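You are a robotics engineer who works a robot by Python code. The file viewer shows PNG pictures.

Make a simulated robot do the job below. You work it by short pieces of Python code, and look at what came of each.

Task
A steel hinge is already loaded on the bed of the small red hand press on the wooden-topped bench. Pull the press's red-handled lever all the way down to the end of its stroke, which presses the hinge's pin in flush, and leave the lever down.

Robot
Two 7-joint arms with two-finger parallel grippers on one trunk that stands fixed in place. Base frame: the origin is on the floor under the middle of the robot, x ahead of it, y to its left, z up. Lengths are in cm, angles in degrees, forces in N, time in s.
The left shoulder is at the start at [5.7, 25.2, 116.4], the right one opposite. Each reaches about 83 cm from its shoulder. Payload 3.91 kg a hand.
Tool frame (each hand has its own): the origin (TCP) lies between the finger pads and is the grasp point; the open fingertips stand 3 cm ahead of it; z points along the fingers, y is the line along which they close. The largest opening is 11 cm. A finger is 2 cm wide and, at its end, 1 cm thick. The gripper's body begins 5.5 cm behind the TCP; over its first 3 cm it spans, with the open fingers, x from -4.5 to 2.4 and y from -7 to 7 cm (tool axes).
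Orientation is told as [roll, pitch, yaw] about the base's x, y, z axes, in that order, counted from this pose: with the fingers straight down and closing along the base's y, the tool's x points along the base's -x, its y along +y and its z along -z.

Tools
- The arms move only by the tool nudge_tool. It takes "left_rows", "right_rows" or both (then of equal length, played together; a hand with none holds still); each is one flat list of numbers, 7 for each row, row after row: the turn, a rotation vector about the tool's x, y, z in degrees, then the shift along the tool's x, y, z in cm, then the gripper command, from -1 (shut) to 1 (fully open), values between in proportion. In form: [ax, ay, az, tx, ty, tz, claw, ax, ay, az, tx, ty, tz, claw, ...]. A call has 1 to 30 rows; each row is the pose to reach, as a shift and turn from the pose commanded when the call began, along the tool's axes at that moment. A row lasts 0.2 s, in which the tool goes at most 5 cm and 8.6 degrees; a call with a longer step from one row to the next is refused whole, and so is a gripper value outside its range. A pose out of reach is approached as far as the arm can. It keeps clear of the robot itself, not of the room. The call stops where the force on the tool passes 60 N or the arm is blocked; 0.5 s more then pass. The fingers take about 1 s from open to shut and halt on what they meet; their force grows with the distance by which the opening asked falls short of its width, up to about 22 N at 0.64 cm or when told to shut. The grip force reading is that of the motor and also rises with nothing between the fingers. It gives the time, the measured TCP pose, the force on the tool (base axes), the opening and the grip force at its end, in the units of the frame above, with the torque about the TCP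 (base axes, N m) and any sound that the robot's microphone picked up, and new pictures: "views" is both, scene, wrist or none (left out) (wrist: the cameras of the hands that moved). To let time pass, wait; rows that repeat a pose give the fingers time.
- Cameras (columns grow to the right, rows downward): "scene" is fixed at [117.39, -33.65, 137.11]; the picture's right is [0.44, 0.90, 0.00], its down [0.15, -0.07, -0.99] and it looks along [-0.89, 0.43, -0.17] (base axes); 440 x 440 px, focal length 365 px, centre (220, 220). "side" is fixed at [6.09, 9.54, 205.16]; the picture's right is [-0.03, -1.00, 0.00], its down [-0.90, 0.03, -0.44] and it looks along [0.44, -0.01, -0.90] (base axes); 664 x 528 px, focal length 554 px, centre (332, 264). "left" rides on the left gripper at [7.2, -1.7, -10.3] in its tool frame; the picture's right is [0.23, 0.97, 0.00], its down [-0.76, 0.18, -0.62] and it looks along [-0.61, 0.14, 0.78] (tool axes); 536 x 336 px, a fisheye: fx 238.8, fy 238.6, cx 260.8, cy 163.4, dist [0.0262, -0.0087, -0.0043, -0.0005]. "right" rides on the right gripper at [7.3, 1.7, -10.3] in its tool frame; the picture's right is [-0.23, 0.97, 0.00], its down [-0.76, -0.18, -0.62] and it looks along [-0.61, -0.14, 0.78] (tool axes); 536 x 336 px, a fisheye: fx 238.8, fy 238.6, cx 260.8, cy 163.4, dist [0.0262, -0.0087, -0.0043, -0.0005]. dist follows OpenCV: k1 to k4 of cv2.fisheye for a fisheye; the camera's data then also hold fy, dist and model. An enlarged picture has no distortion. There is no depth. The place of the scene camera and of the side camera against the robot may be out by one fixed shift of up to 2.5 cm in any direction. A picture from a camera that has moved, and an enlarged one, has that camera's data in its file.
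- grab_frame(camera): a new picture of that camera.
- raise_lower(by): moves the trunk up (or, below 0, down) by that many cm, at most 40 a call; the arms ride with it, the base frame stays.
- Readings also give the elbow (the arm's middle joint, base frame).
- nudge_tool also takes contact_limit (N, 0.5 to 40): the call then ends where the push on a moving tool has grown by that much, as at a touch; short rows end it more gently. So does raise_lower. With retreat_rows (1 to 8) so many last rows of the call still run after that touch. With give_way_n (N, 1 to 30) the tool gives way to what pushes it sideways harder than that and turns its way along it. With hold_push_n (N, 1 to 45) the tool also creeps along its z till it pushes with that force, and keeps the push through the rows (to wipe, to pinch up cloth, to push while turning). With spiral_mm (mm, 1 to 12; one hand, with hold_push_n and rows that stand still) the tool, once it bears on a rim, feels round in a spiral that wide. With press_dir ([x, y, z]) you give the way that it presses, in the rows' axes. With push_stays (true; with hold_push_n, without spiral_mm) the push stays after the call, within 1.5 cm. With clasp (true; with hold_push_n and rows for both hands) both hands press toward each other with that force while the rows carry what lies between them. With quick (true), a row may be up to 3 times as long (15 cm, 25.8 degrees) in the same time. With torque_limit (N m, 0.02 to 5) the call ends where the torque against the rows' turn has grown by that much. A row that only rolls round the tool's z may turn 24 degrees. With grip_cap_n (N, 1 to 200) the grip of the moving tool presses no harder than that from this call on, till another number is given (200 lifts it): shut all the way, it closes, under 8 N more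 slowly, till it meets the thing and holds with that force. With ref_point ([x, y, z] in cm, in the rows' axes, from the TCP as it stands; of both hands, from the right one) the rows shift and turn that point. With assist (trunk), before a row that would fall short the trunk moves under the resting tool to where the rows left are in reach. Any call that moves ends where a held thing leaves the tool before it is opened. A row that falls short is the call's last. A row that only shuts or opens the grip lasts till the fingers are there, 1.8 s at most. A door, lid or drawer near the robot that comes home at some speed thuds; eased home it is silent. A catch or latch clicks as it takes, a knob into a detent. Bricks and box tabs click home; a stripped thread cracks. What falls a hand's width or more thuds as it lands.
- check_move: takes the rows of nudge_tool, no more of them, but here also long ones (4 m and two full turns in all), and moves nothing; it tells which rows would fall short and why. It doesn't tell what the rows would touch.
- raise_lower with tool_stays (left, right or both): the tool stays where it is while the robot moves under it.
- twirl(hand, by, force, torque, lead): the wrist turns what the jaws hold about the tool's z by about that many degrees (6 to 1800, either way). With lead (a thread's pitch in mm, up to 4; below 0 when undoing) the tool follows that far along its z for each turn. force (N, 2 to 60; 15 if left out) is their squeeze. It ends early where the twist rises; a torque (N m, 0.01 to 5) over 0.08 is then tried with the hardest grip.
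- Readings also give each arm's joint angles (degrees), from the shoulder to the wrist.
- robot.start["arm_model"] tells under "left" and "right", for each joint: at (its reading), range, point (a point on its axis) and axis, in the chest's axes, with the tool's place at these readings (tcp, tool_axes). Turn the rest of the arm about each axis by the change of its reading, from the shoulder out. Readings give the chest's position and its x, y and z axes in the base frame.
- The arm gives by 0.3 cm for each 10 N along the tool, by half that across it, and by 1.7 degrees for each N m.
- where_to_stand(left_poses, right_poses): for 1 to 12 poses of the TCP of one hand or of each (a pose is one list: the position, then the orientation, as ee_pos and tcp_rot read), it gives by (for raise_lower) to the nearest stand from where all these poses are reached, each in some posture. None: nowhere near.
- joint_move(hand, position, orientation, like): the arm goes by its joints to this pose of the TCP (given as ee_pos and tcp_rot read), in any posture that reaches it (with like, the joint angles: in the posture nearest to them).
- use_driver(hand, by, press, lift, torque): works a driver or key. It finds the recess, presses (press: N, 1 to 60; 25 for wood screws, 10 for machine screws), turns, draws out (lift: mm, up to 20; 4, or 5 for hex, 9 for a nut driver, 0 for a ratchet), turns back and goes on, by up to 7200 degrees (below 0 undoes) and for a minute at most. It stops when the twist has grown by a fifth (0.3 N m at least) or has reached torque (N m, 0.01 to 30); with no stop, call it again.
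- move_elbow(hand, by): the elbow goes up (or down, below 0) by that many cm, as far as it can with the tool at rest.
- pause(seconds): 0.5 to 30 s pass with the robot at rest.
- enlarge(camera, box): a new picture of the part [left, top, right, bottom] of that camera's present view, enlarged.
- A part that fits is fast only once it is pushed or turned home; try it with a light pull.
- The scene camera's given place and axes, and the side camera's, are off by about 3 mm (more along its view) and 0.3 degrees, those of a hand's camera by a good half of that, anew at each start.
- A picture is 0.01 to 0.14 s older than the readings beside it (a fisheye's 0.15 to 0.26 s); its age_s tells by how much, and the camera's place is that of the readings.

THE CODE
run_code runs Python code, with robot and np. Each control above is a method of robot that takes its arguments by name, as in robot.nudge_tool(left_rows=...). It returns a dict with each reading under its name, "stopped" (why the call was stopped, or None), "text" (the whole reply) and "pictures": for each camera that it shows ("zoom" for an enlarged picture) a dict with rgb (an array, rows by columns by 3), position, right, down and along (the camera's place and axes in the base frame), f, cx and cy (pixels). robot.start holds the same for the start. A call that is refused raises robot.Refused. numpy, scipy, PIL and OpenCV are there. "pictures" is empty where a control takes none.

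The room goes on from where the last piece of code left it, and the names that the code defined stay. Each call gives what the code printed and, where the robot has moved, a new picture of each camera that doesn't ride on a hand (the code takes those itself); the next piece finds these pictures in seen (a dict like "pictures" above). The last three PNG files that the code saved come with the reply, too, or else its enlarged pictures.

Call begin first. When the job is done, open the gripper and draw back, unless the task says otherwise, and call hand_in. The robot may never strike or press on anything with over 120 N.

Request:
begin()

```text
The code runs in /workdir/runs/start0.
clock: 0.0
left_ee_pos: [26.23, 34.36, 123.54]
left_tcp_rot: [0.1, 0.0, 0.0]
left_wrist_force: [-0.6, 0.6, 0.2]
left_wrist_torque: [0.0, 0.0, 0.02]
left_gripper_width: 10.98
left_gripper_force: 0.1
left_joint angles: [37.4, 117.1, 28.8, 126.0, -41.9, 103.9, -133.8]
left_elbow: [4.28, 54.25, 133.05]
right_ee_pos: [41.91, -34.49, 126.69]
right_tcp_rot: [0.0, -0.1, -0.1]
right_wrist_force: [-0.5, 0.2, 0.6]
right_wrist_torque: [-0.04, -0.03, 0.02]
right_gripper_width: 11.0
right_gripper_force: 0.0
right_joint angles: [6.0, 132.6, 41.6, 95.6, 132.2, -99.7, 31.8]
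right_elbow: [15.45, -48.42, 138.52]
trunk travel left (down, up): [-42.5, 8.9]
chest position: [3.9, 0.0, 117.17]
chest axes: [[0.913, 0.0, -0.4079], [0.0, 1.0, 0.0], [0.4079, 0.0, 0.913]]
at 0 s; pictures: scene, side
```

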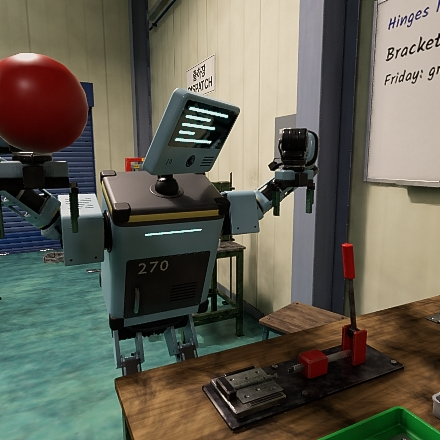

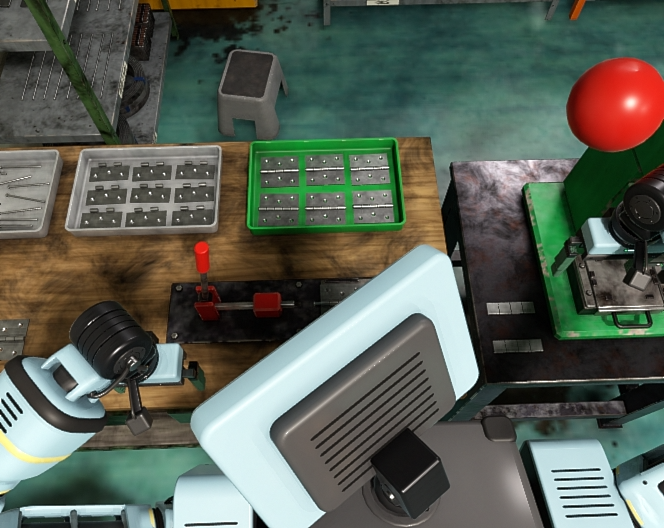

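```python
from PIL import Image
print(robot.start.keys())
print(robot.start['arm_model'])
def save(p,name):
    Image.fromarray(np.asarray(p['rgb']).astype(np.uint8)).save(name)
def cam(p): return {k:(np.round(v,4).tolist() if k!='model' else v) for k,v in p.items() if k!='rgb'}
z1=robot.enlarge(camera='scene',box=[195,230,415,440])['pictures']['zoom']; save(z1,'z1.png'); print(cam(z1), z1['rgb'].shape)
z2=robot.enlarge(camera='side',box=[155,225,385,365])['pictures']['zoom']; save(z2,'z2.png'); print(cam(z2), z2['rgb'].shape)
z3=robot.enlarge(camera='scene',box=[290,290,400,400])['pictures']['zoom']; save(z3,'z3.png'); print(cam(z3), z3['rgb'].shape)
```

```text
dict_keys(['stopped', 'text', 'clock', 'left_ee_pos', 'left_tcp_rot', 'left_wrist_force', 'left_wrist_torque', 'left_gripper_width', 'left_gripper_force', 'left_joint angles', 'left_elbow', 'right_ee_pos', 'right_tcp_rot', 'right_wrist_force', 'right_wrist_torque', 'right_gripper_width', 'right_gripper_force', 'right_joint angles', 'right_elbow', 'trunk travel left (down, up)', 'chest position', 'chest axes', 'pictures', 'arm_model'])
{'left': {'at': [37.4, 117.11, 28.81, 125.99, -41.88, 103.9, -133.75], 'range': [[-66.0, 170.0], [-23.0, 147.0], [-147.0, 147.0], [2.0, 144.0], [-164.0, 164.0], [-115.0, 115.0], [-172.0, 172.0]], 'point': [[2.0, 18.2, 0.0], [2.0, 25.2, 0.0], [-0.76, 34.09, 3.61], [-5.9, 54.17, 14.67], [-0.74, 49.05, 21.94], [10.02, 34.41, 32.25], [12.26, 34.41, 27.23]], 'axis': [[0.0, -1.0, 0.0], [0.7944, 0.0, 0.6074], [0.2768, -0.8902, -0.362], [0.8565, 0.3993, -0.327], [-0.5151, 0.7007, -0.4936], [0.6591, 0.692, 0.2945], [-0.4081, 0.0002, 0.9129]], 'slides': [False, False, False, False, False, False, False], 'tcp': [17.77, 34.41, 14.9], 'tool_axes': [[-0.9129, -0.0006, -0.4081], [-0.0005, 1.0, -0.0004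], [0.4081, -0.0002, -0.9129]]}, 'right': {'at': [5.96, 132.57, 41.62, 95.58, 132.22, -99.67, 31.82], 'range': [[-66.0, 170.0], [-23.0, 147.0], [-147.0, 147.0], [2.0, 144.0], [-164.0, 164.0], [-115.0, 115.0], [-172.0, 172.0]], 'point': [[2.0, -18.2, 0.0], [2.0, -25.2, 0.0], [1.3, -32.55, 6.72], [1.74, -48.36, 24.08], [8.58, -45.33, 31.13], [23.13, -34.49, 41.49], [25.37, -34.49, 36.47]], 'axis': [[0.0, -1.0, 0.0], [-0.9946, 0.0, -0.1038], [-0.0702, -0.7365, 0.6728], [-0.7177, 0.5057, 0.4787], [0.6964, 0.5188, 0.4959], [0.4805, -0.8503, 0.2148], [0.4085, 0.0002, -0.9128]], 'slides': [False, False, False, False, False, False, False], 'tcp': [30.89, -34.49, 24.15], 'tool_axes': [[-0.9128, 0.0011, -0.4085], [0.0009, 1.0, 0.0007], [0.4085, 0.0002, -0.9128]]}}
{'position': [117.39, -33.65, 137.11], 'right': [0.4408, 0.8976, 0.0], 'down': [0.1489, -0.0731, -0.9861], 'along': [-0.8852, 0.4347, -0.1659], 'f': 729.5, 'cx': 50.0, 'cy': 0.0, 'age_s': 0.11} (440, 440, 3)
{'position': [6.09, 9.54, 205.16], 'right': [-0.0334, -0.9994, 0.0], 'down': [-0.8958, 0.0299, -0.4435], 'along': [0.4433, -0.0148, -0.8963], 'f': 1600.9, 'cx': 511.0, 'cy': 174.5, 'age_s': 0.107} (528, 664, 3)
{'position': [117.39, -33.65, 137.11], 'right': [0.4408, 0.8976, 0.0], 'down': [0.1489, -0.0731, -0.9861], 'along': [-0.8852, 0.4347, -0.1659], 'f': 1459.0, 'cx': -280.0, 'cy': -280.0, 'age_s': 0.11} (440, 440, 3)
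at 0 s; pictures: z1.png, z2.png, z3.png
```

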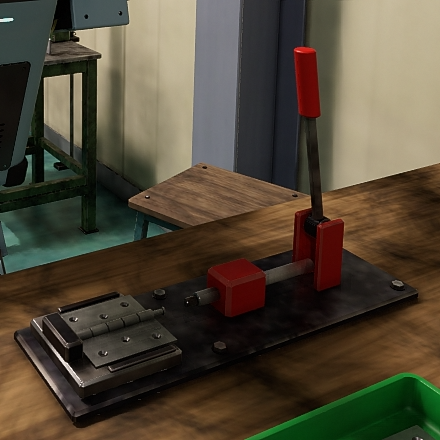

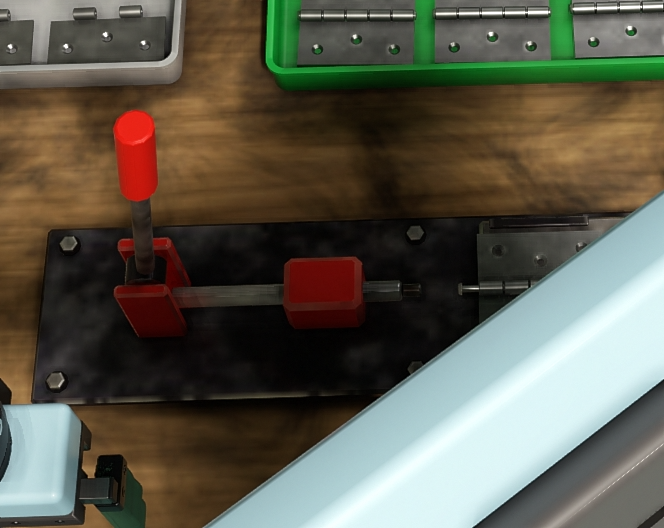

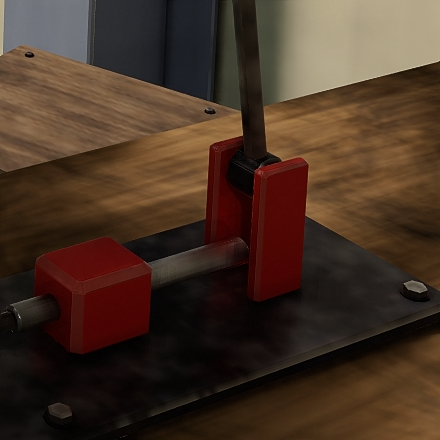

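```python
def ray(p,u,v):
    if p.get('model') and 'fish' in str(p.get('model')):
        import cv2
        K=np.array([[p['f'],0,p['cx']],[0,p.get('fy',p['f']),p['cy']],[0,0,1]],float)
        x,y=cv2.fisheye.undistortPoints(np.array([[[u,v]]],float),K,np.array(p['dist'],float))[0,0]
    else:
        x=(u-p['cx'])/p['f']; y=(v-p['cy'])/p['f']
    d=np.array(p['along'])+x*np.array(p['right'])+y*np.array(p['down'])
    return np.array(p['position'],float), d/np.linalg.norm(d)
def tri(*obs):
    A=np.zeros((3,3));b=np.zeros(3);rs=[]
    for p,u,v in obs:
        o,d=ray(p,u,v);M=np.eye(3)-np.outer(d,d);A+=M;b+=M@o;rs.append((o,M))
    X=np.linalg.solve(A,b)
    return X,[round(float(np.linalg.norm(M@(X-o))),2) for o,M in rs]
def onz(p,u,v,z):
    o,d=ray(p,u,v);return o+d*(z-o[2])/d[2]
for n,a,b in [('top',(305,50),(134,126)),('hbot',(309,115),(138,190)),('hub',(317,224),(145,268)),('bolt far left',(397,284),(69,243)),('bolt far mid',(219,346),(415,233)),('bolt near mid',(159,292),(415,367)),('ramtip',(187,301),(420,290)),('pin',(164,311),(460,289)),('blocktop',(236,270),(323,281))]:
    X,e=tri((z1,*a),(z2,*b));print(n,X.round(2),e)
for c in ['left','right']:
    r=robot.grab_frame(camera=c); p=r['pictures'][c]; save(p,c+'.png'); print(cam(p))
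```

```text
top [ 54.09  31.59 116.6 ] [0.03, 0.03]
hbot [ 53.82  33.13 108.13] [0.08, 0.08]
hub [54.26 35.51 93.48] [0.15, 0.15]
bolt far left [60.02 43.72 86.03] [0.03, 0.03]
bolt far mid [59.92 15.5  85.99] [0.09, 0.09]
bolt near mid [48.34 15.54 86.14] [0.12, 0.12]
ramtip [54.1  15.19 88.2 ] [0.1, 0.1]
pin [54.17 11.99 87.88] [0.03, 0.03]
blocktop [54.15 22.48 90.33] [0.03, 0.03]
{'position': [18.92, 32.78, 133.96], 'right': [-0.2274, 0.9738, -0.0012], 'down': [0.7618, 0.1787, 0.6227], 'along': [0.6065, 0.1406, -0.7825], 'f': 238.8, 'cx': 260.8, 'cy': 163.4, 'fy': 238.6, 'dist': [0.0262, -0.0087, -0.0043, -0.0005], 'model': 'fisheye', 'age_s': 0.188}
{'position': [34.74, -32.81, 137.06], 'right': [0.2281, 0.9736, 0.0016], 'down': [0.7611, -0.1793, 0.6234], 'along': [0.6072, -0.141, -0.782], 'f': 238.8, 'cx': 260.8, 'cy': 163.4, 'fy': 238.6, 'dist': [0.0262, -0.0087, -0.0043, -0.0005], 'model': 'fisheye', 'age_s': 0.192}
at 0 s; pictures: left.png, right.png
```

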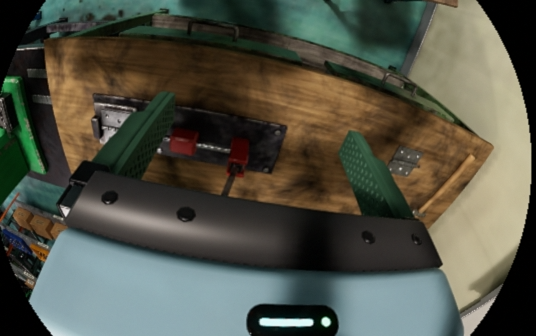

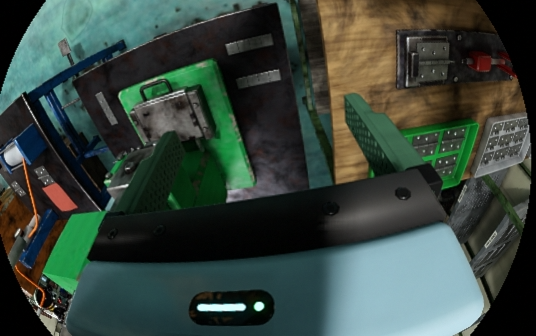

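```python
z4=robot.enlarge(camera='side',box=[175,270,255,334])['pictures']['zoom']; save(z4,'z4.png')
z5=robot.enlarge(camera='scene',box=[205,350,305,440])['pictures']['zoom']; save(z5,'z5.png')
z6=robot.enlarge(camera='left',box=[160,100,300,200])['pictures']['zoom']; save(z6,'z6.png')
```

```text
at 0 s; pictures: z4.png, z5.png, z6.png
```

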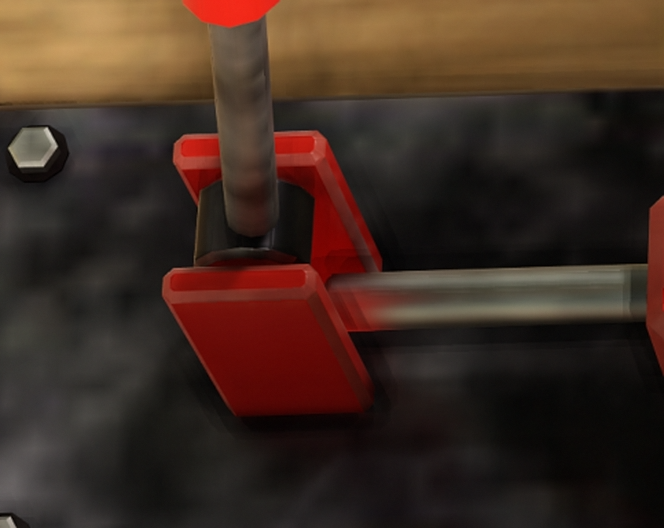

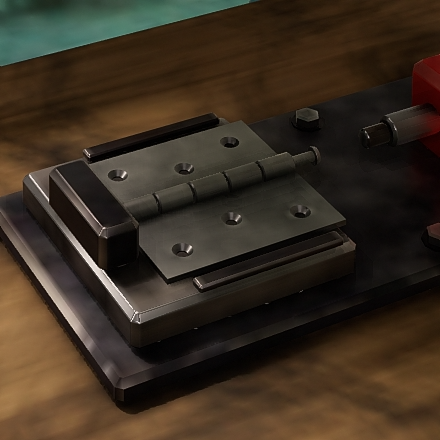

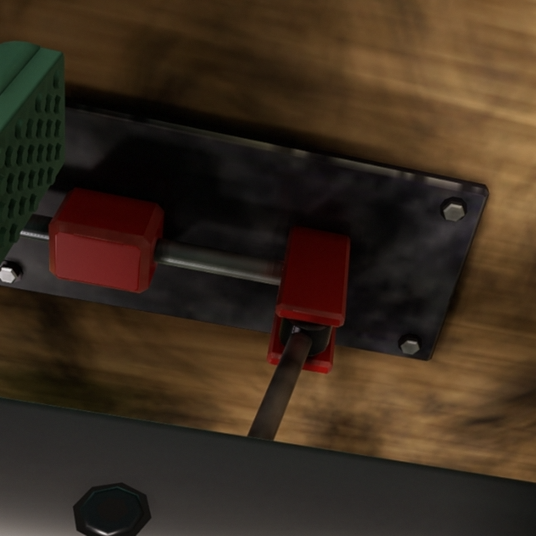

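```python
from scipy.spatial.transform import Rotation as Rot
from scipy.optimize import least_squares
R0=np.diag([-1.,1,-1])
def rpy2R(a): return Rot.from_euler('xyz',a,degrees=True).as_matrix()@R0
def R2rpy(R): return Rot.from_matrix(R@R0.T).as_euler('xyz',degrees=True)
AM=robot.start['arm_model']
last=robot.start
def fk(q,hand='left',st=None,pts=False):
    st=st or last
    m=AM[hand];R=np.eye(3);t=np.zeros(3);P=[]
    for i in range(7):
        a=np.array(m['axis'][i]);a=a/np.linalg.norm(a);p=np.array(m['point'][i])
        P.append(R@p+t)
        Ri=Rot.from_rotvec(a*np.radians(q[i]-m['at'][i])).as_matrix()
        t=R@(p-Ri@p)+t;R=R@Ri
    C=np.array(st['chest axes']).T;c=np.array(st['chest position'])
    pos=C@(R@np.array(m['tcp'])+t)+c
    Rt=C@R@np.array(m['tool_axes']).T
    if pts: return pos,Rt,[C@p+c for p in P]
    return pos,Rt
p,R,P=fk(last['left_joint angles'],pts=True);print(p,R.round(3),np.round(P,1))
rng=np.array(AM['left']['range'])
def ik(pos,R,q0,hand='left',w=0.003):
    def f(q):
        p,Rq=fk(q,hand)
        return np.r_[p-pos,30*Rot.from_matrix(Rq@R.T).as_rotvec(),w*(q-q0)]
    s=least_squares(f,np.clip(q0,rng[:,0]+3,rng[:,1]-3),bounds=(rng[:,0]+2,rng[:,1]-2))
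    return s.x,np.linalg.norm(s.fun[:6])
HUB=np.array([54.1,35.5,93.3])
def pose(th,r=19.5,sgn=1,dx=0):
    # th: lever angle from vertical, + toward +y
    u=np.array([0,np.sin(np.radians(th)),np.cos(np.radians(th))])
    x=sgn*u;z=np.array([1.,0,0]);y=np.cross(z,x)
    return HUB+r*u+dx*z,np.c_[x,y,z]
rs=np.random.RandomState(0)
for sgn in (1,-1):
    for k in range(8):
        q0=rs.uniform(rng[:,0],rng[:,1])
        q,e=ik(*pose(-10,sgn=sgn),q0)
        if e<0.1: print(sgn,q.round(0),fk(q,pts=True)[2][3].round(0))
```

```text
[ 26.20424986  34.41518024 123.5166526 ] [[-1.  0.  0.]
 [ 0.  1. -0.]
 [-0. -0. -1.]] [[  5.7  18.2 116.4]
 [  5.7  25.2 116.4]
 [  4.7  34.1 120.8]
 [  4.5  54.2 133. ]
 [ 12.2  49.1 137.5]
 [ 26.2  34.4 142.5]
 [ 26.2  34.4 137. ]]
1 [-11. 128.  14. 134. -15. -67. -56.] [ 20.  51. 132.]
1 [ 48.  -9.  20. 134.  16. -69. 148.] [21. 21. 87.]
1 [  51.   62.  -26.  134.   -1.  -57. -124.] [ 16.  54. 103.]
1 [  59.   68.  -36.  134.   -4.  -57. -116.] [ 16.  55. 106.]
1 [  49.   60.  -23.  134.   -1.  -57. -127.] [ 16.  54. 102.]
1 [  54.   65.  -30.  134.   -2.  -57. -120.] [ 16.  55. 104.]
-1 [ 55.  65. -30. 134.  -3. -57.  60.] [ 16.  55. 104.]
-1 [ 53. -21.  28. 134.  16. -73. -46.] [23. 15. 90.]
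-1 [-15. 121.  21. 134. -14. -65. 116.] [ 19.  53. 129.]
-1 [ 43.   6.  12. 134.  14. -65. -14.] [19. 29. 86.]
at 0 s; pictures: none, as the robot has not moved
```

```python
np.set_printoptions(suppress=True,linewidth=150)
for sgn,q0 in [(1,[10,105,-5,134,-15,-62,-75]),(-1,[10,105,-5,134,-15,-62,105])]:
    qs,e=ik(*pose(-10,sgn=sgn),np.array(q0,float))
    qp,e=ik(*pose(-10,sgn=sgn,dx=-8),qs);print('pre',qp.round(0),round(e,2))
    for ths in (np.arange(-10,111,20),np.arange(-10,-100,-20)):
        q=qs.copy()
        for th in ths:
            q,e=ik(*pose(th,sgn=sgn),q);print(sgn,th,q.round(0),round(e,2),fk(q,pts=True)[2][3].round(0))
```

```text
pre [-21. 100.  30. 142. -17. -59. -82.] 3.73
1 -10 [-13. 124.  18. 134. -15. -65. -61.] 0.0 [ 20.  52. 130.]
1 10 [ -5. 104.  15. 130. -18. -48. -54.] 0.0 [ 12.  57. 123.]
1 30 [ -4.  85.  20. 123. -17. -31. -50.] 0.0 [  7.  58. 113.]
1 50 [  3.  72.  15. 114. -16. -18. -42.] 0.0 [  5.  57. 106.]
1 70 [  8.  61.  13. 104. -12.  -6. -37.] 0.0 [  4.  55. 100.]
1 90 [ 12.  51.   9.  95.  -7.   2. -31.] 0.0 [ 5. 52. 96.]
1 110 [ 16.  44.   6.  87.  -1.   9. -25.] 0.0 [ 5. 48. 92.]
1 -10 [-13. 124.  18. 134. -15. -65. -61.] 0.0 [ 20.  52. 130.]
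1 -30 [-22. 141.  22. 135.  -9. -80. -71.] 0.0 [ 27.  45. 133.]
1 -50 [-39. 145.  35. 132.  -9. -90. -97.] 0.0 [ 32.  43. 127.]
1 -70 [ -59.  145.   48.  126.  -17.  -94. -127.] 0.0 [ 34.  42. 118.]
1 -90 [ -64.  145.   45.  122.  -22.  -91. -143.] 3.0 [ 34.  43. 115.]
pre [-21. 100.  30. 142. -17. -59.  98.] 3.73
-1 -10 [-13. 124.  18. 134. -15. -65. 119.] 0.0 [ 20.  52. 130.]
-1 10 [ -5. 104.  15. 130. -18. -48. 126.] 0.0 [ 12.  57. 123.]
-1 30 [ -4.  85.  20. 123. -17. -31. 130.] 0.0 [  7.  58. 113.]
-1 50 [  3.  72.  15. 114. -16. -18. 138.] 0.0 [  5.  57. 106.]
-1 70 [  8.  61.  13. 104. -12.  -6. 143.] 0.0 [  4.  55. 100.]
-1 90 [ 12.  51.   9.  95.  -7.   2. 149.] 0.0 [ 5. 52. 96.]
-1 110 [ 16.  44.   6.  87.  -1.   9. 155.] 0.0 [ 5. 48. 92.]
-1 -10 [-13. 124.  18. 134. -15. -65. 119.] 0.0 [ 20.  52. 130.]
-1 -30 [-22. 141.  22. 135.  -9. -80. 109.] 0.0 [ 27.  45. 133.]
-1 -50 [-39. 145.  35. 132.  -9. -90.  83.] 0.0 [ 32.  43. 127.]
-1 -70 [-59. 145.  48. 126. -17. -94.  53.] 0.0 [ 34.  42. 118.]
-1 -90 [-64. 145.  45. 122. -22. -91.  37.] 3.0 [ 34.  43. 115.]
at 0 s; pictures: none, as the robot has not moved
```

```python
_,Rg=pose(-10)
Pt=np.array([53.,34,131])
qt,e=ik(Pt,Rg,np.array([0,115,5,130,-15,-60,-65.]));print(qt.round(0),e,R2rpy(Rg))
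q0=np.array(last['left_joint angles'])
for s in np.linspace(0,1,9):
    p,R,P=fk(q0+s*(qt-q0),pts=True);print(p.round(0),R[:,2].round(2),P[5].round(0),P[3].round(0))
print(np.abs(rpy2R(R2rpy(Rg))-Rg).max())
print(robot.where_to_stand(left_poses=[list(pose(t)[0])+list(R2rpy(pose(t)[1])) for t in (-10,20,50,80,95)])['text'])
```

```text
[ 25. 134.   8. 129.  14. -39. -67.] 0.0020173498694368497 [-90.  80.  90.]
[ 26.  34. 124.] [ 0. -0. -1.] [ 26.  34. 143.] [  4.  54. 133.]
[ 29.  29. 123.] [ 0.06 -0.27 -0.96] [ 28.  34. 141.] [  5.  54. 134.]
[ 32.  24. 124.] [ 0.15 -0.5  -0.85] [ 29.  34. 140.] [  5.  53. 135.]
[ 35.  21. 125.] [ 0.28 -0.67 -0.69] [ 30.  34. 138.] [  6.  52. 136.]
[ 39.  19. 128.] [ 0.44 -0.75 -0.5 ] [ 31.  34. 137.] [  6.  52. 137.]
[ 44.  20. 130.] [ 0.63 -0.71 -0.31] [ 32.  34. 136.] [  7.  51. 138.]
[ 48.  23. 131.] [ 0.81 -0.56 -0.16] [ 33.  34. 134.] [  7.  50. 138.]
[ 51.  28. 131.] [ 0.95 -0.31 -0.06] [ 33.  34. 133.] [  8.  50. 139.]
[ 53.  34. 131.] [1. 0. 0.] [ 34.  34. 131.] [  8.  49. 140.]
3.612561638721701e-16
by: 0.0
at 0 s; pictures: scene, side
```

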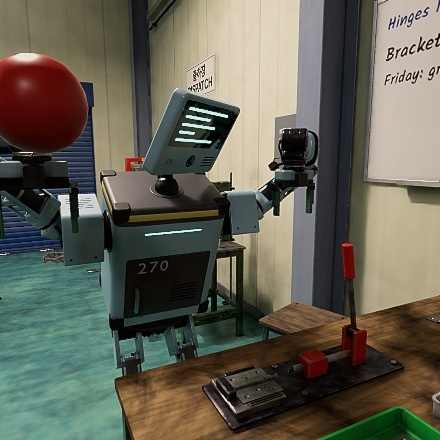

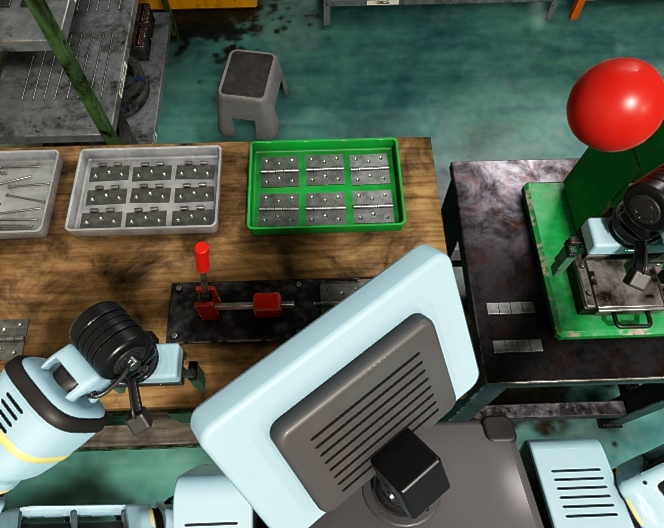

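```python
def show(r):
    global last
    last=r
    print('stopped',r['stopped'],'t',r['clock'])
    for k in ['left_ee_pos','left_tcp_rot','left_wrist_force','left_wrist_torque','left_gripper_width','left_gripper_force','left_joint angles','left_elbow','chest position']: print(' ',k,r.get(k))
r=robot.joint_move(hand='left',position=Pt.tolist(),orientation=R2rpy(Rg).tolist(),like=qt.tolist());print(r['text']);last=r
L1=robot.grab_frame(camera='left')['pictures']['left'];save(L1,'left.png');print(cam(L1))
```

```text
clock: 4.5
left_ee_pos: [52.99, 33.92, 130.92]
left_tcp_rot: [-89.7, 79.9, 90.1]
left_wrist_force: [0.8, -0.3, -0.1]
left_wrist_torque: [0.0, 0.0, 0.0]
left_gripper_width: 10.98
left_gripper_force: 0.1
left_joint angles: [24.9, 134.0, 8.2, 128.9, 13.7, -38.9, -66.6]
left_elbow: [8.52, 48.52, 139.87]
right_ee_pos: [41.91, -34.49, 126.69]
right_tcp_rot: [0.0, -0.1, -0.1]
right_wrist_force: [0.6, 0.5, 0.4]
right_wrist_torque: [-0.04, -0.02, 0.02]
right_gripper_width: 11.0
right_gripper_force: 0.0
right_joint angles: [6.0, 132.6, 41.6, 95.5, 132.3, -99.7, 31.8]
right_elbow: [15.65, -48.23, 138.35]
trunk travel left (down, up): [-42.5, 8.9]
chest position: [3.92, 0.0, 117.13]
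chest axes: [[0.9127, 0.0, -0.4087], [0.0, 1.0, 0.0], [0.4087, 0.0, 0.9127]]
{'position': [42.68, 34.45, 138.57], 'right': [-0.0045, -0.9986, 0.0536], 'down': [-0.6246, -0.039, -0.78], 'along': [0.7809, -0.0371, -0.6234], 'f': 238.8, 'cx': 260.8, 'cy': 163.4, 'fy': 238.6, 'dist': [0.0262, -0.0087, -0.0043, -0.0005], 'model': 'fisheye', 'age_s': 0.162}
at 5 s; pictures: scene, side, left.png
```

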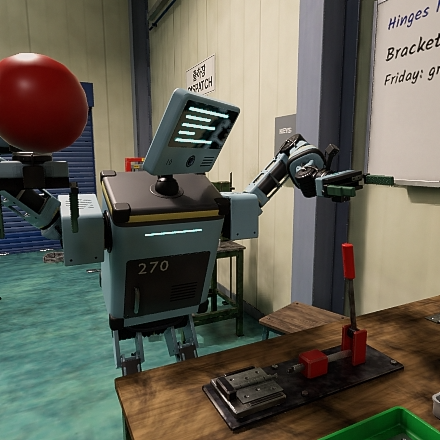

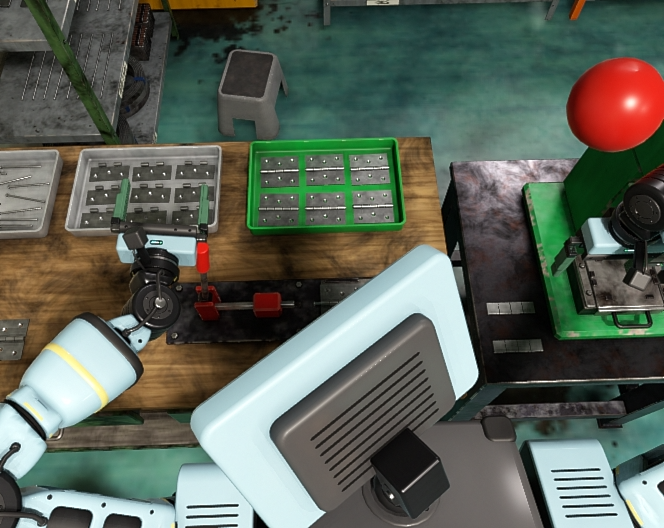

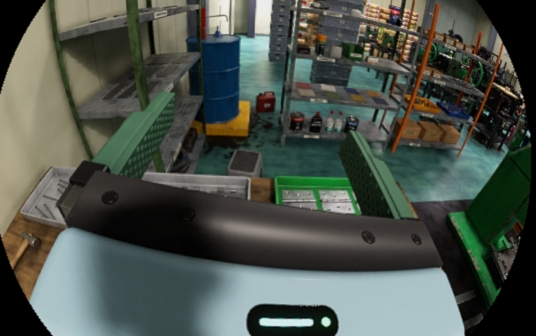

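```python
za=robot.enlarge(camera='scene',box=[320,145,400,225])['pictures']['zoom']; save(za,'za.png')
zb=robot.enlarge(camera='side',box=[100,165,230,269])['pictures']['zoom']; save(zb,'zb.png')
def proj(p,X):
    d=np.array(X)-np.array(p['position']);z=d@np.array(p['along'])
    return np.array([p['cx']+p['f']*(d@np.array(p['right']))/z,p['cy']+p['f']*(d@np.array(p['down']))/z])
P=np.array(last['left_ee_pos']);R=rpy2R(last['left_tcp_rot'])
for s in (1,-1):
    X=P+R@np.array([0,s*6.0,3]);print(X.round(2),proj(za,X).round(0),proj(zb,X).round(0))
```

```text
[ 55.97  28.   129.87] [138. 254.] [546. 164.]
[ 56.01  39.82 131.97] [345. 195.] [150. 136.]
at 5 s; pictures: za.png, zb.png
```

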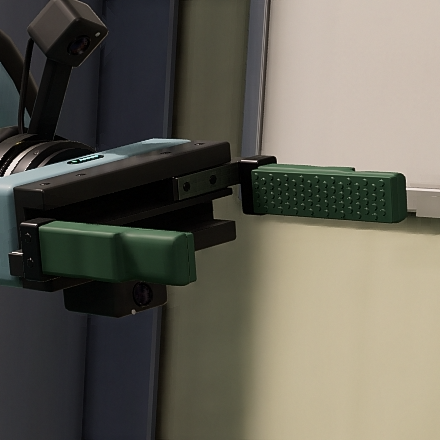

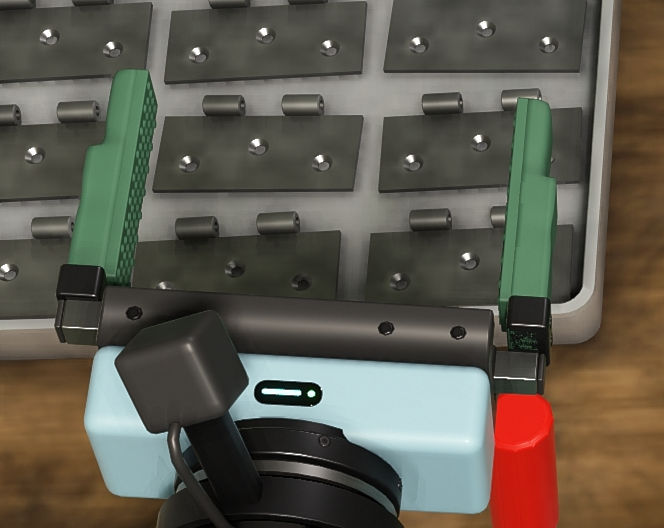

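```python
offs=[]
for s,a,b in [(1,(186,234),(532,99)),(-1,(400,174),(133,71))]:
    X,e=tri((za,*a),(zb,*b));T=P+R@np.array([1,s*6.0,2.9]);print(X.round(2),e,T.round(2),(T-X).round(2));offs.append(T-X)
OFF=np.mean(offs,0);print(OFF)
zc=robot.enlarge(camera='scene',box=[310,235,390,315])['pictures']['zoom']; save(zc,'zc.png')
zd=robot.enlarge(camera='scene',box=[315,305,390,380])['pictures']['zoom']; save(zd,'zd.png')
ze=robot.enlarge(camera='side',box=[150,235,265,327])['pictures']['zoom']; save(ze,'ze.png')
```

```text
[ 57.93  28.44 130.76] [0.08, 0.08] [ 55.87  27.83 130.85] [-2.06 -0.61  0.09]
[ 58.03  40.41 132.85] [0.16, 0.16] [ 55.91  39.64 132.95] [-2.12 -0.77  0.1 ]
[-2.08984134 -0.69090298  0.09433665]
at 5 s; pictures: zc.png, zd.png, ze.png
```

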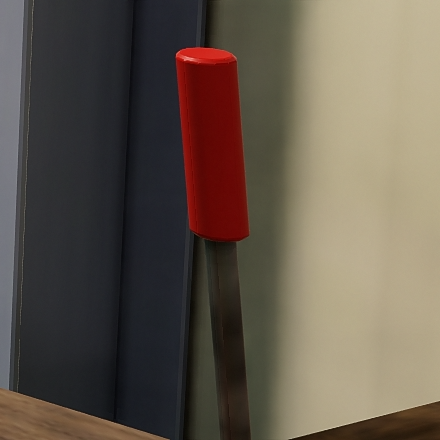

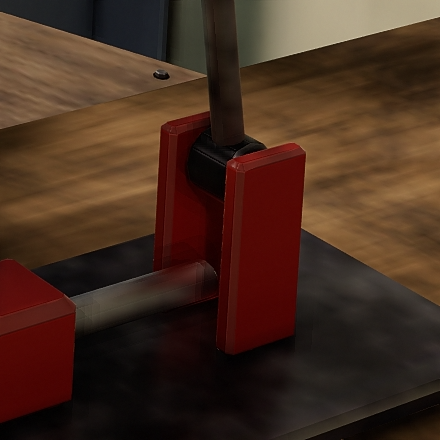

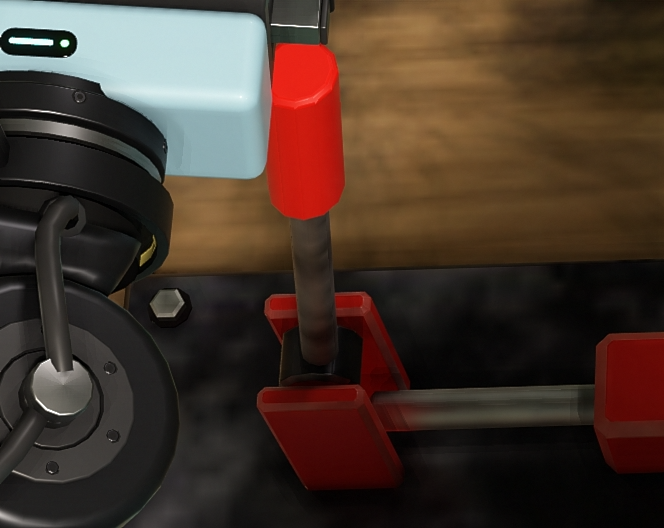

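```python
def T2(a,b):
    X,e=tri(a,b);return (X+OFF).round(2),e
print('top',T2((zc,206,55),(ze,304,72)))
print('hbot',T2((zc,219,233),(ze,307,186)))
print('rod base',T2((zd,228,141),(ze,319,354)))
print('far cheek top ctr',T2((zd,266,153),(ze,318,298)))
print('near cheek top ctr',T2((zd,199,120),(ze,312,394)))
print('far cheek top -y',T2((zd,236,160),(ze,362,298)),'+y',T2((zd,297,147),(ze,273,300)))
print('near cheek -y',T2((zd,168,125),(ze,359,393)))
print('far cheek foot -y',T2((zd,221,350),(ze,409,386)))
print('handle dia',60/zc['f']*np.linalg.norm(np.array(zc['position'])-[54,32,112]))
print('hub dia',80/ze['f']*np.linalg.norm(np.array(ze['position'])-[54,35,93]))
```

```text
top (array([ 52.01,  30.76, 116.67]), [0.12, 0.12])
hbot (array([ 52.02,  32.31, 108.39]), [0.02, 0.02])
rod base (array([51.96, 34.83, 94.22]), [0.06, 0.06])
far cheek top ctr (array([54.07, 34.88, 94.61]), [0.0, 0.0])
near cheek top ctr (array([50.23, 34.91, 94.44]), [0.03, 0.03])
far cheek top -y (array([54.  , 33.21, 94.64]), [0.0, 0.0]) +y (array([54.11, 36.64, 94.51]), [0.03, 0.03])
near cheek -y (array([50.16, 33.12, 94.56]), [0.04, 0.04])
far cheek foot -y (array([54.  , 33.01, 85.93]), [0.04, 0.04])
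handle dia 2.830741215654136
hub dia 3.1319558583850258
at 5 s; pictures: none, as the robot has not moved
```

```python
HUB=np.array([52.05,35.0,92.8])
def cur(r=None):
    r=r or last
    return np.array(r['left_ee_pos']),rpy2R(r['left_tcp_rot'])
def rows_for(poses,claw,base=None):
    P0,Rc=base or cur();out=[]
    for i,(p,R) in enumerate(poses):
        c=claw[i] if hasattr(claw,'__len__') else claw
        out+=list(np.degrees(Rot.from_matrix(Rc.T@R).as_rotvec()))+list(Rc.T@(p-P0))+[c]
    return [float(x) for x in out]
def line(a,b,n):
    rv=Rot.from_matrix(a[1].T@b[1]).as_rotvec()
    return [(a[0]+(b[0]-a[0])*s,a[1]@Rot.from_rotvec(rv*s).as_matrix()) for s in np.arange(1,n+1)/n]
A=pose(-10.2,r=28);B=pose(-10.2,r=21)
rows=rows_for(line(cur(),A,7)+line(A,B,6),1)
print(robot.check_move(left_rows=rows)['text'])
r=robot.nudge_tool(left_rows=rows,contact_limit=8,views='wrist');show(r);save(r['pictures']['left'],'left.png')
print(B[0])
za=robot.enlarge(camera='scene',box=[290,215,400,325])['pictures']['zoom']; save(za,'za.png')
zb=robot.enlarge(camera='side',box=[130,210,280,330])['pictures']['zoom']; save(zb,'zb.png')
```

```text
every row is in reach
stopped None t 12.3
  left_ee_pos [52.06, 31.23, 113.48]
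  left_tcp_rot [-89.7, 80.1, 90.5]
  left_wrist_force [0.3, -0.1, -0.5]
  left_wrist_torque [0.0, -0.03, -0.03]
  left_gripper_width 10.98
  left_gripper_force 0.1
  left_joint angles [-7.4, 127.8, 12.9, 138.8, -13.0, -68.7, -57.4]
  left_elbow [19.1, 51.2, 132.66]
  chest position [3.92, 0.01, 117.13]
[ 52.05        31.28122045 113.46810777]
at 12 s; pictures: scene, side, left.png, za.png, zb.png
```

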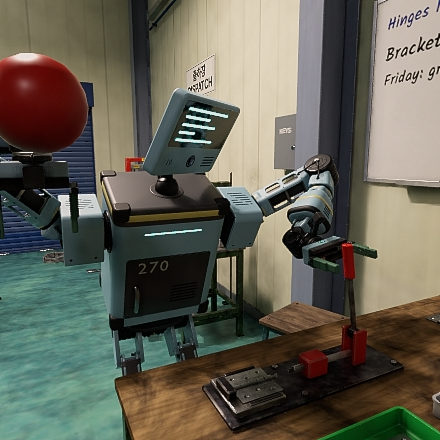

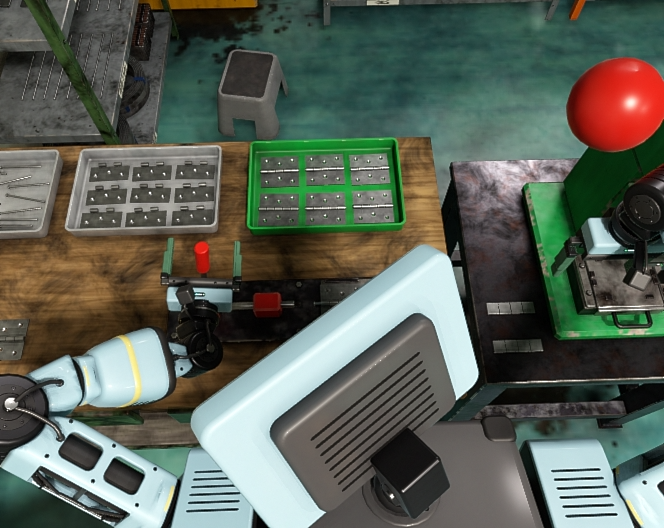

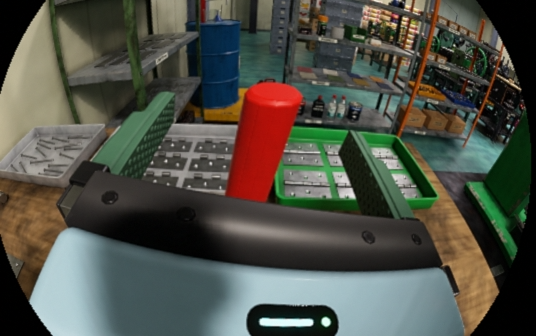

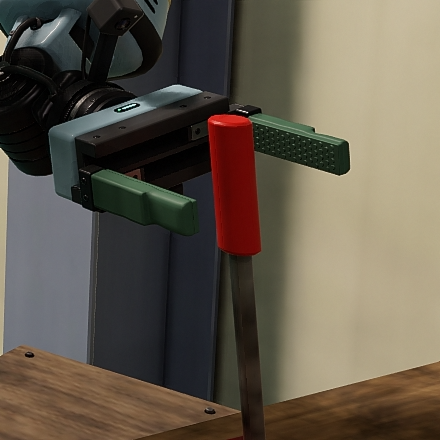

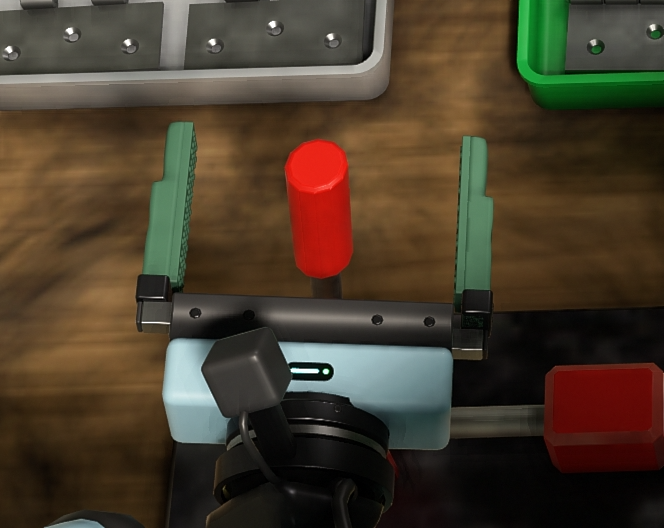

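```python
G=pose(-10.2,r=21,dx=0.6)
r=robot.nudge_tool(left_rows=rows_for([G]*3,[1,0.2,0.2]));show(r)
r=robot.nudge_tool(left_rows=[0,0,0,0,0,0,-1]*4);show(r)
CMD=G
def arc(th0,th1,step=2.0,**kw):
    global CMD
    n=max(1,int(np.ceil(abs(th1-th0)/step)))
    ps=[pose(t,r=21,dx=0.6) for t in np.linspace(th0,th1,n+1)[1:]]
    r=robot.nudge_tool(left_rows=rows_for(ps,-1,base=CMD),**kw);show(r)
    CMD=ps[-1] if not r['stopped'] else cur()
    state(r);return r
def state(r):
    P,R=cur(r);d=P-HUB;th=np.degrees(np.arctan2(d[1],d[2]));u=np.array([0,np.sin(np.radians(th)),np.cos(np.radians(th))]);t=np.array([0,u[2],-u[1]])
    F=np.array(r['left_wrist_force'])
    print(f"  th {th:.1f} r {np.hypot(d[1],d[2]):.2f} tool angle {np.degrees(np.arctan2(R[1,0],R[2,0])):.1f} Ft {F@t:.1f} Fr {F@u:.1f} Fx {F[0]:.1f}")
state(r)
r=arc(-10.2,-5,step=1.0,contact_limit=8)
```

```text
stopped None t 13.4
  left_ee_pos [52.75, 31.5, 113.42]
  left_tcp_rot [-90.4, 79.7, 89.9]
  left_wrist_force [1.0, 0.8, 0.0]
  left_wrist_torque [0.0, -0.01, -0.05]
  left_gripper_width 6.57
  left_gripper_force 0.0
  left_joint angles [-8.2, 128.3, 13.4, 137.6, -13.1, -68.2, -57.1]
  left_elbow [19.27, 50.94, 133.06]
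  chest position [3.92, 0.0, 117.13]
stopped None t 15.0
  left_ee_pos [52.63, 31.63, 113.4]
  left_tcp_rot [-90.7, 80.1, 89.8]
  left_wrist_force [-0.1, 4.0, 0.1]
  left_wrist_torque [-0.08, -0.03, -0.08]
  left_gripper_width 2.58
  left_gripper_force 21.9
  left_joint angles [-8.1, 128.1, 13.4, 137.6, -13.1, -68.1, -57.1]
  left_elbow [19.04, 50.65, 132.39]
  chest position [3.89, 0.03, 117.23]
  th -9.3 r 20.87 tool angle -9.9 Ft 4.0 Fr -0.5 Fx -0.1
stopped None t 16.6
  left_ee_pos [52.68, 33.35, 113.7]
  left_tcp_rot [-91.8, 84.9, 88.2]
  left_wrist_force [-0.7, -0.1, -3.5]
  left_wrist_torque [-0.02, 0.01, 0.01]
  left_gripper_width 2.58
  left_gripper_force 22.5
  left_joint angles [-5.2, 123.3, 11.3, 136.8, -15.1, -63.7, -54.7]
  left_elbow [17.16, 52.88, 131.3]
  chest position [3.9, -0.01, 117.22]
  th -4.5 r 20.97 tool angle -5.1 Ft -0.4 Fr -3.5 Fx -0.7
at 17 s; pictures: scene, side
```

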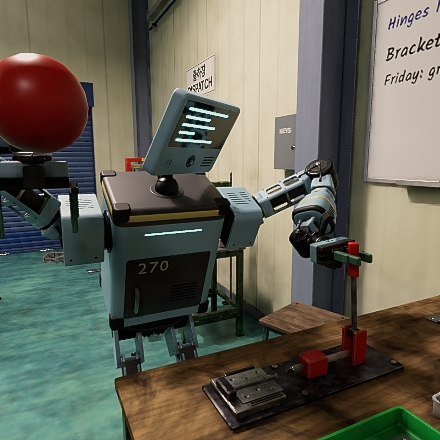

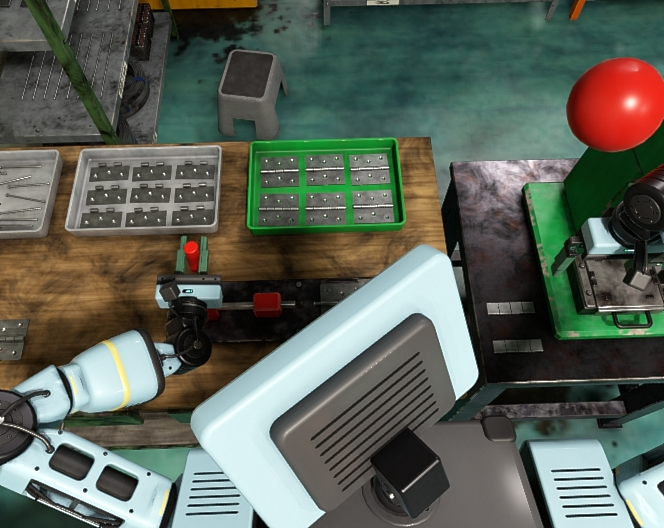

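```python
r=arc(-5,10,contact_limit=12)
if not r['stopped']: r=arc(10,25,contact_limit=12)
za=robot.enlarge(camera='scene',box=[225,320,345,420])['pictures']['zoom']; save(za,'za.png')
zb=robot.enlarge(camera='side',box=[245,270,345,340])['pictures']['zoom']; save(zb,'zb.png')
```

```text
stopped None t 19.2
  left_ee_pos [52.8, 38.6, 113.49]
  left_tcp_rot [89.8, 80.0, -90.4]
  left_wrist_force [-1.9, -2.7, -3.9]
  left_wrist_torque [-0.05, -0.03, -0.27]
  left_gripper_width 2.58
  left_gripper_force 21.6
  left_joint angles [5.3, 108.9, 2.7, 132.6, -19.6, -50.1, -47.7]
  left_elbow [12.16, 56.47, 126.13]
  chest position [3.79, -0.03, 117.47]
  th 9.9 r 21.00 tool angle 10.0 Ft -2.0 Fr -4.3 Fx -1.9
stopped None t 21.8
  left_ee_pos [52.68, 43.81, 111.88]
  left_tcp_rot [90.1, 64.8, -90.2]
  left_wrist_force [-1.0, -3.2, -3.1]
  left_wrist_torque [-0.16, -0.08, -0.28]
  left_gripper_width 2.58
  left_gripper_force 22.3
  left_joint angles [26.6, 100.6, -18.8, 126.9, -26.3, -39.1, -33.4]
  left_elbow [8.09, 58.18, 121.93]
  chest position [3.82, -0.04, 117.47]
  th 24.8 r 21.02 tool angle 25.2 Ft -1.6 Fr -4.2 Fx -1.0
at 22 s; pictures: scene, side, za.png, zb.png
```

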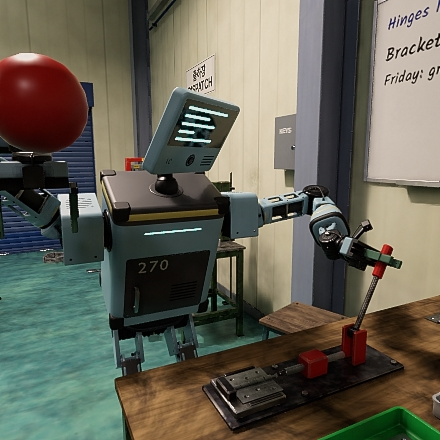

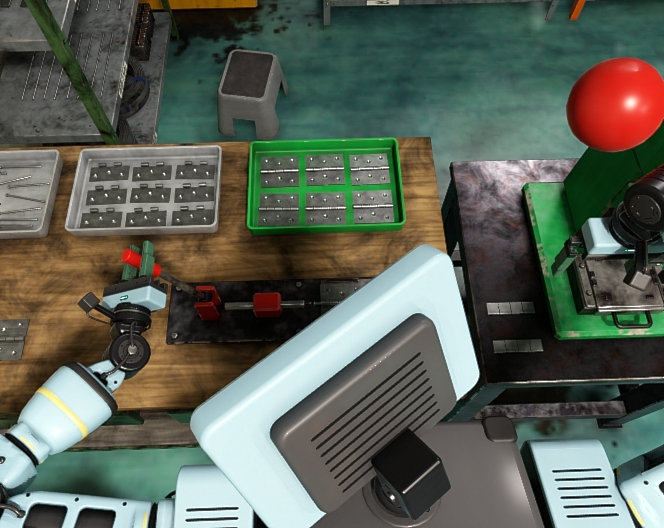

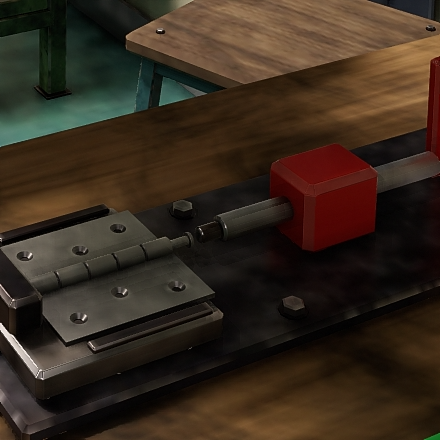

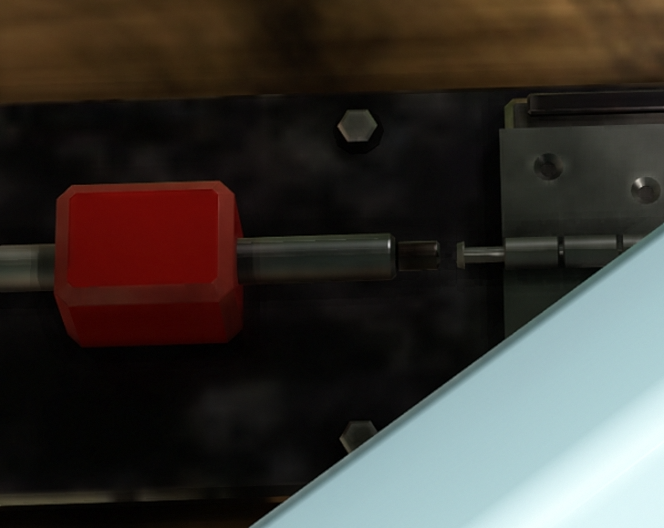

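```python
def look():
    global za,zb
    za=robot.enlarge(camera='scene',box=[225,345,305,425])['pictures']['zoom']; save(za,'za.png')
    zb=robot.enlarge(camera='side',box=[245,270,345,340])['pictures']['zoom']; save(zb,'zb.png')
th=25
for t in (33,41,49):
    r=arc(th,t,contact_limit=18);th=t
    if r['stopped']: break
print(r['text'][-400:])
look()
```

```text
stopped None t 23.5
  left_ee_pos [52.62, 46.19, 110.44]
  left_tcp_rot [90.3, 56.8, -90.0]
  left_wrist_force [-2.6, -5.2, -3.7]
  left_wrist_torque [-0.26, -0.12, -0.17]
  left_gripper_width 2.58
  left_gripper_force 21.8
  left_joint angles [33.1, 100.4, -28.2, 123.4, -33.9, -36.3, -18.7]
  left_elbow [7.43, 58.22, 121.42]
  chest position [3.81, -0.07, 117.47]
  th 32.4 r 20.89 tool angle 33.2 Ft -2.4 Fr -5.9 Fx -2.6
stopped stopped in row 4 (left hand): the force on the tool changed by as much as was asked; the commanded pose now lies on the row's line, as far along as the tool got t 25.3
  left_ee_pos [52.61, 47.63, 109.37]
  left_tcp_rot [90.5, 51.2, -90.0]
  left_wrist_force [0.4, -5.5, -3.0]
  left_wrist_torque [-0.11, -0.13, 0.04]
  left_gripper_width 2.58
  left_gripper_force 22.1
  left_joint angles [36.2, 100.1, -33.3, 120.9, -39.7, -35.0, -8.0]
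  left_elbow [7.35, 58.29, 121.4]
  chest position [3.81, -0.21, 117.51]
  th 37.3 r 20.83 tool angle 38.8 Ft -2.6 Fr -5.7 Fx 0.4
138.41]
left joints allow a turn about the tool's z of: [210.0, -190.0]
trunk travel left (down, up): [-42.7, 8.7]
chest position: [3.81, -0.21, 117.51]
chest axes: [[0.9144, 0.0005, -0.4048], [0.0, 1.0, 0.0012], [0.4048, -0.0011, 0.9144]]
stopped in row 4 (left hand): the force on the tool changed by as much as was asked; the commanded pose now lies on the row's line, as far along as the tool got
at 25 s; pictures: scene, side, za.png, zb.png
```

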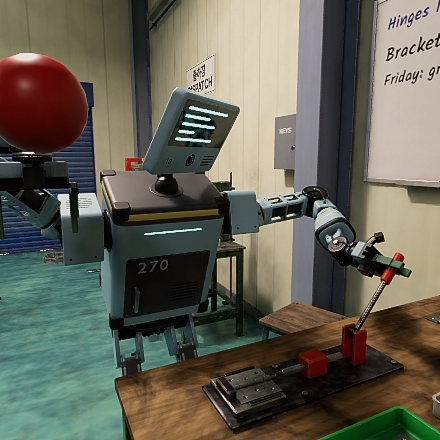

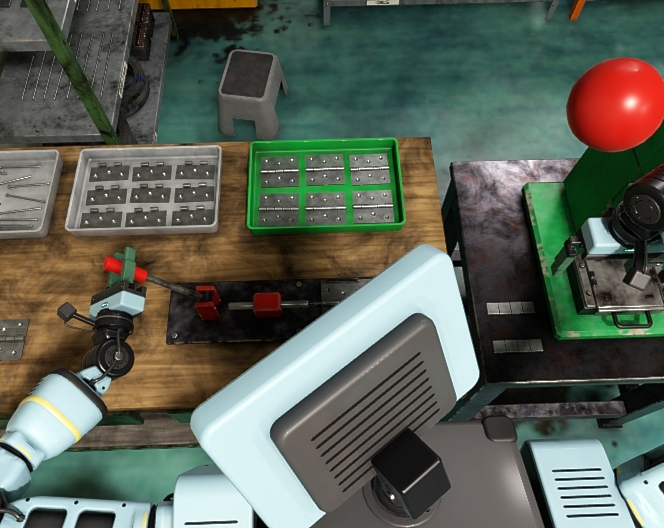

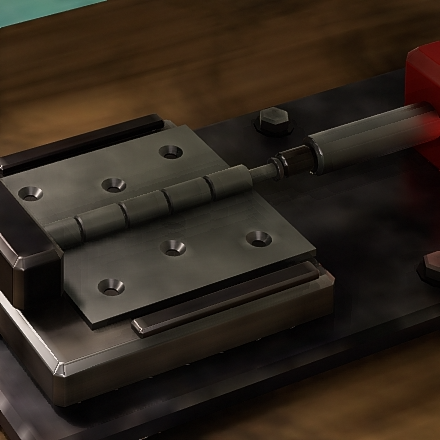

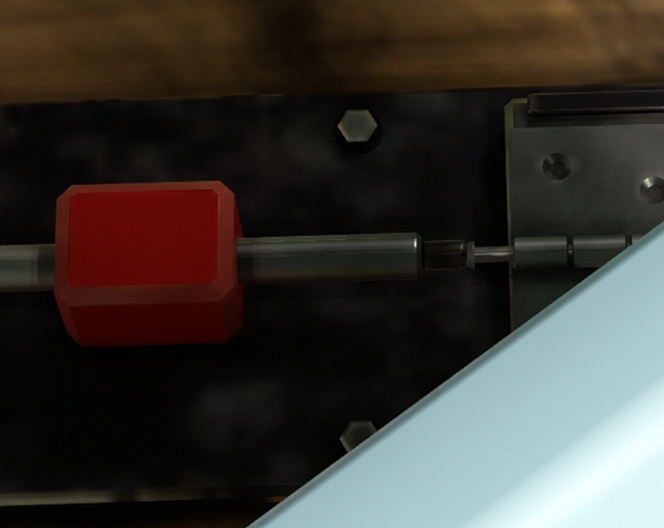

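```python
RAD=20.75
def arc(th0,th1,step=1.0,hold=2,**kw):
    global CMD
    n=max(1,int(np.ceil(abs(th1-th0)/step)))
    ps=[pose(t,r=RAD,dx=0.55) for t in np.linspace(th0,th1,n+1)[1:]]
    ps+=[ps[-1]]*hold
    r=robot.nudge_tool(left_rows=rows_for(ps,-1,base=CMD),**kw);show(r)
    CMD=ps[-1] if not r['stopped'] else cur()
    state(r)
    for l in r['text'].split('\n'):
        if 'sound' in l or 'click' in l: print(l)
    return r
th=37.5
for t in (42,46):
    r=arc(th,t,contact_limit=35);th=t
    if r['stopped']: break
look()
```

```text
stopped None t 26.9
  left_ee_pos [52.64, 48.12, 108.91]
  left_tcp_rot [90.2, 49.0, -90.2]
  left_wrist_force [1.2, -23.7, 7.0]
  left_wrist_torque [0.35, 0.04, 0.1]
  left_gripper_width 2.58
  left_gripper_force 21.7
  left_joint angles [37.2, 99.8, -35.1, 119.6, -42.0, -34.3, -3.6]
  left_elbow [6.95, 58.33, 120.99]
  chest position [3.8, -0.27, 117.37]
  th 39.2 r 20.78 tool angle 41.0 Ft -22.8 Fr -9.5 Fx 1.2
stopped None t 28.3
  left_ee_pos [52.73, 49.16, 108.03]
  left_tcp_rot [90.3, 45.1, -89.8]
  left_wrist_force [1.8, -22.7, 7.6]
  left_wrist_torque [0.34, 0.12, 0.13]
  left_gripper_width 2.54
  left_gripper_force 22.0
  left_joint angles [38.4, 99.2, -37.7, 117.9, -45.5, -34.0, 3.1]
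  left_elbow [7.14, 58.33, 120.36]
  chest position [3.8, -0.27, 117.37]
  th 42.9 r 20.80 tool angle 44.9 Ft -21.8 Fr -9.9 Fx 1.8
at 28 s; pictures: scene, side, za.png, zb.png
```

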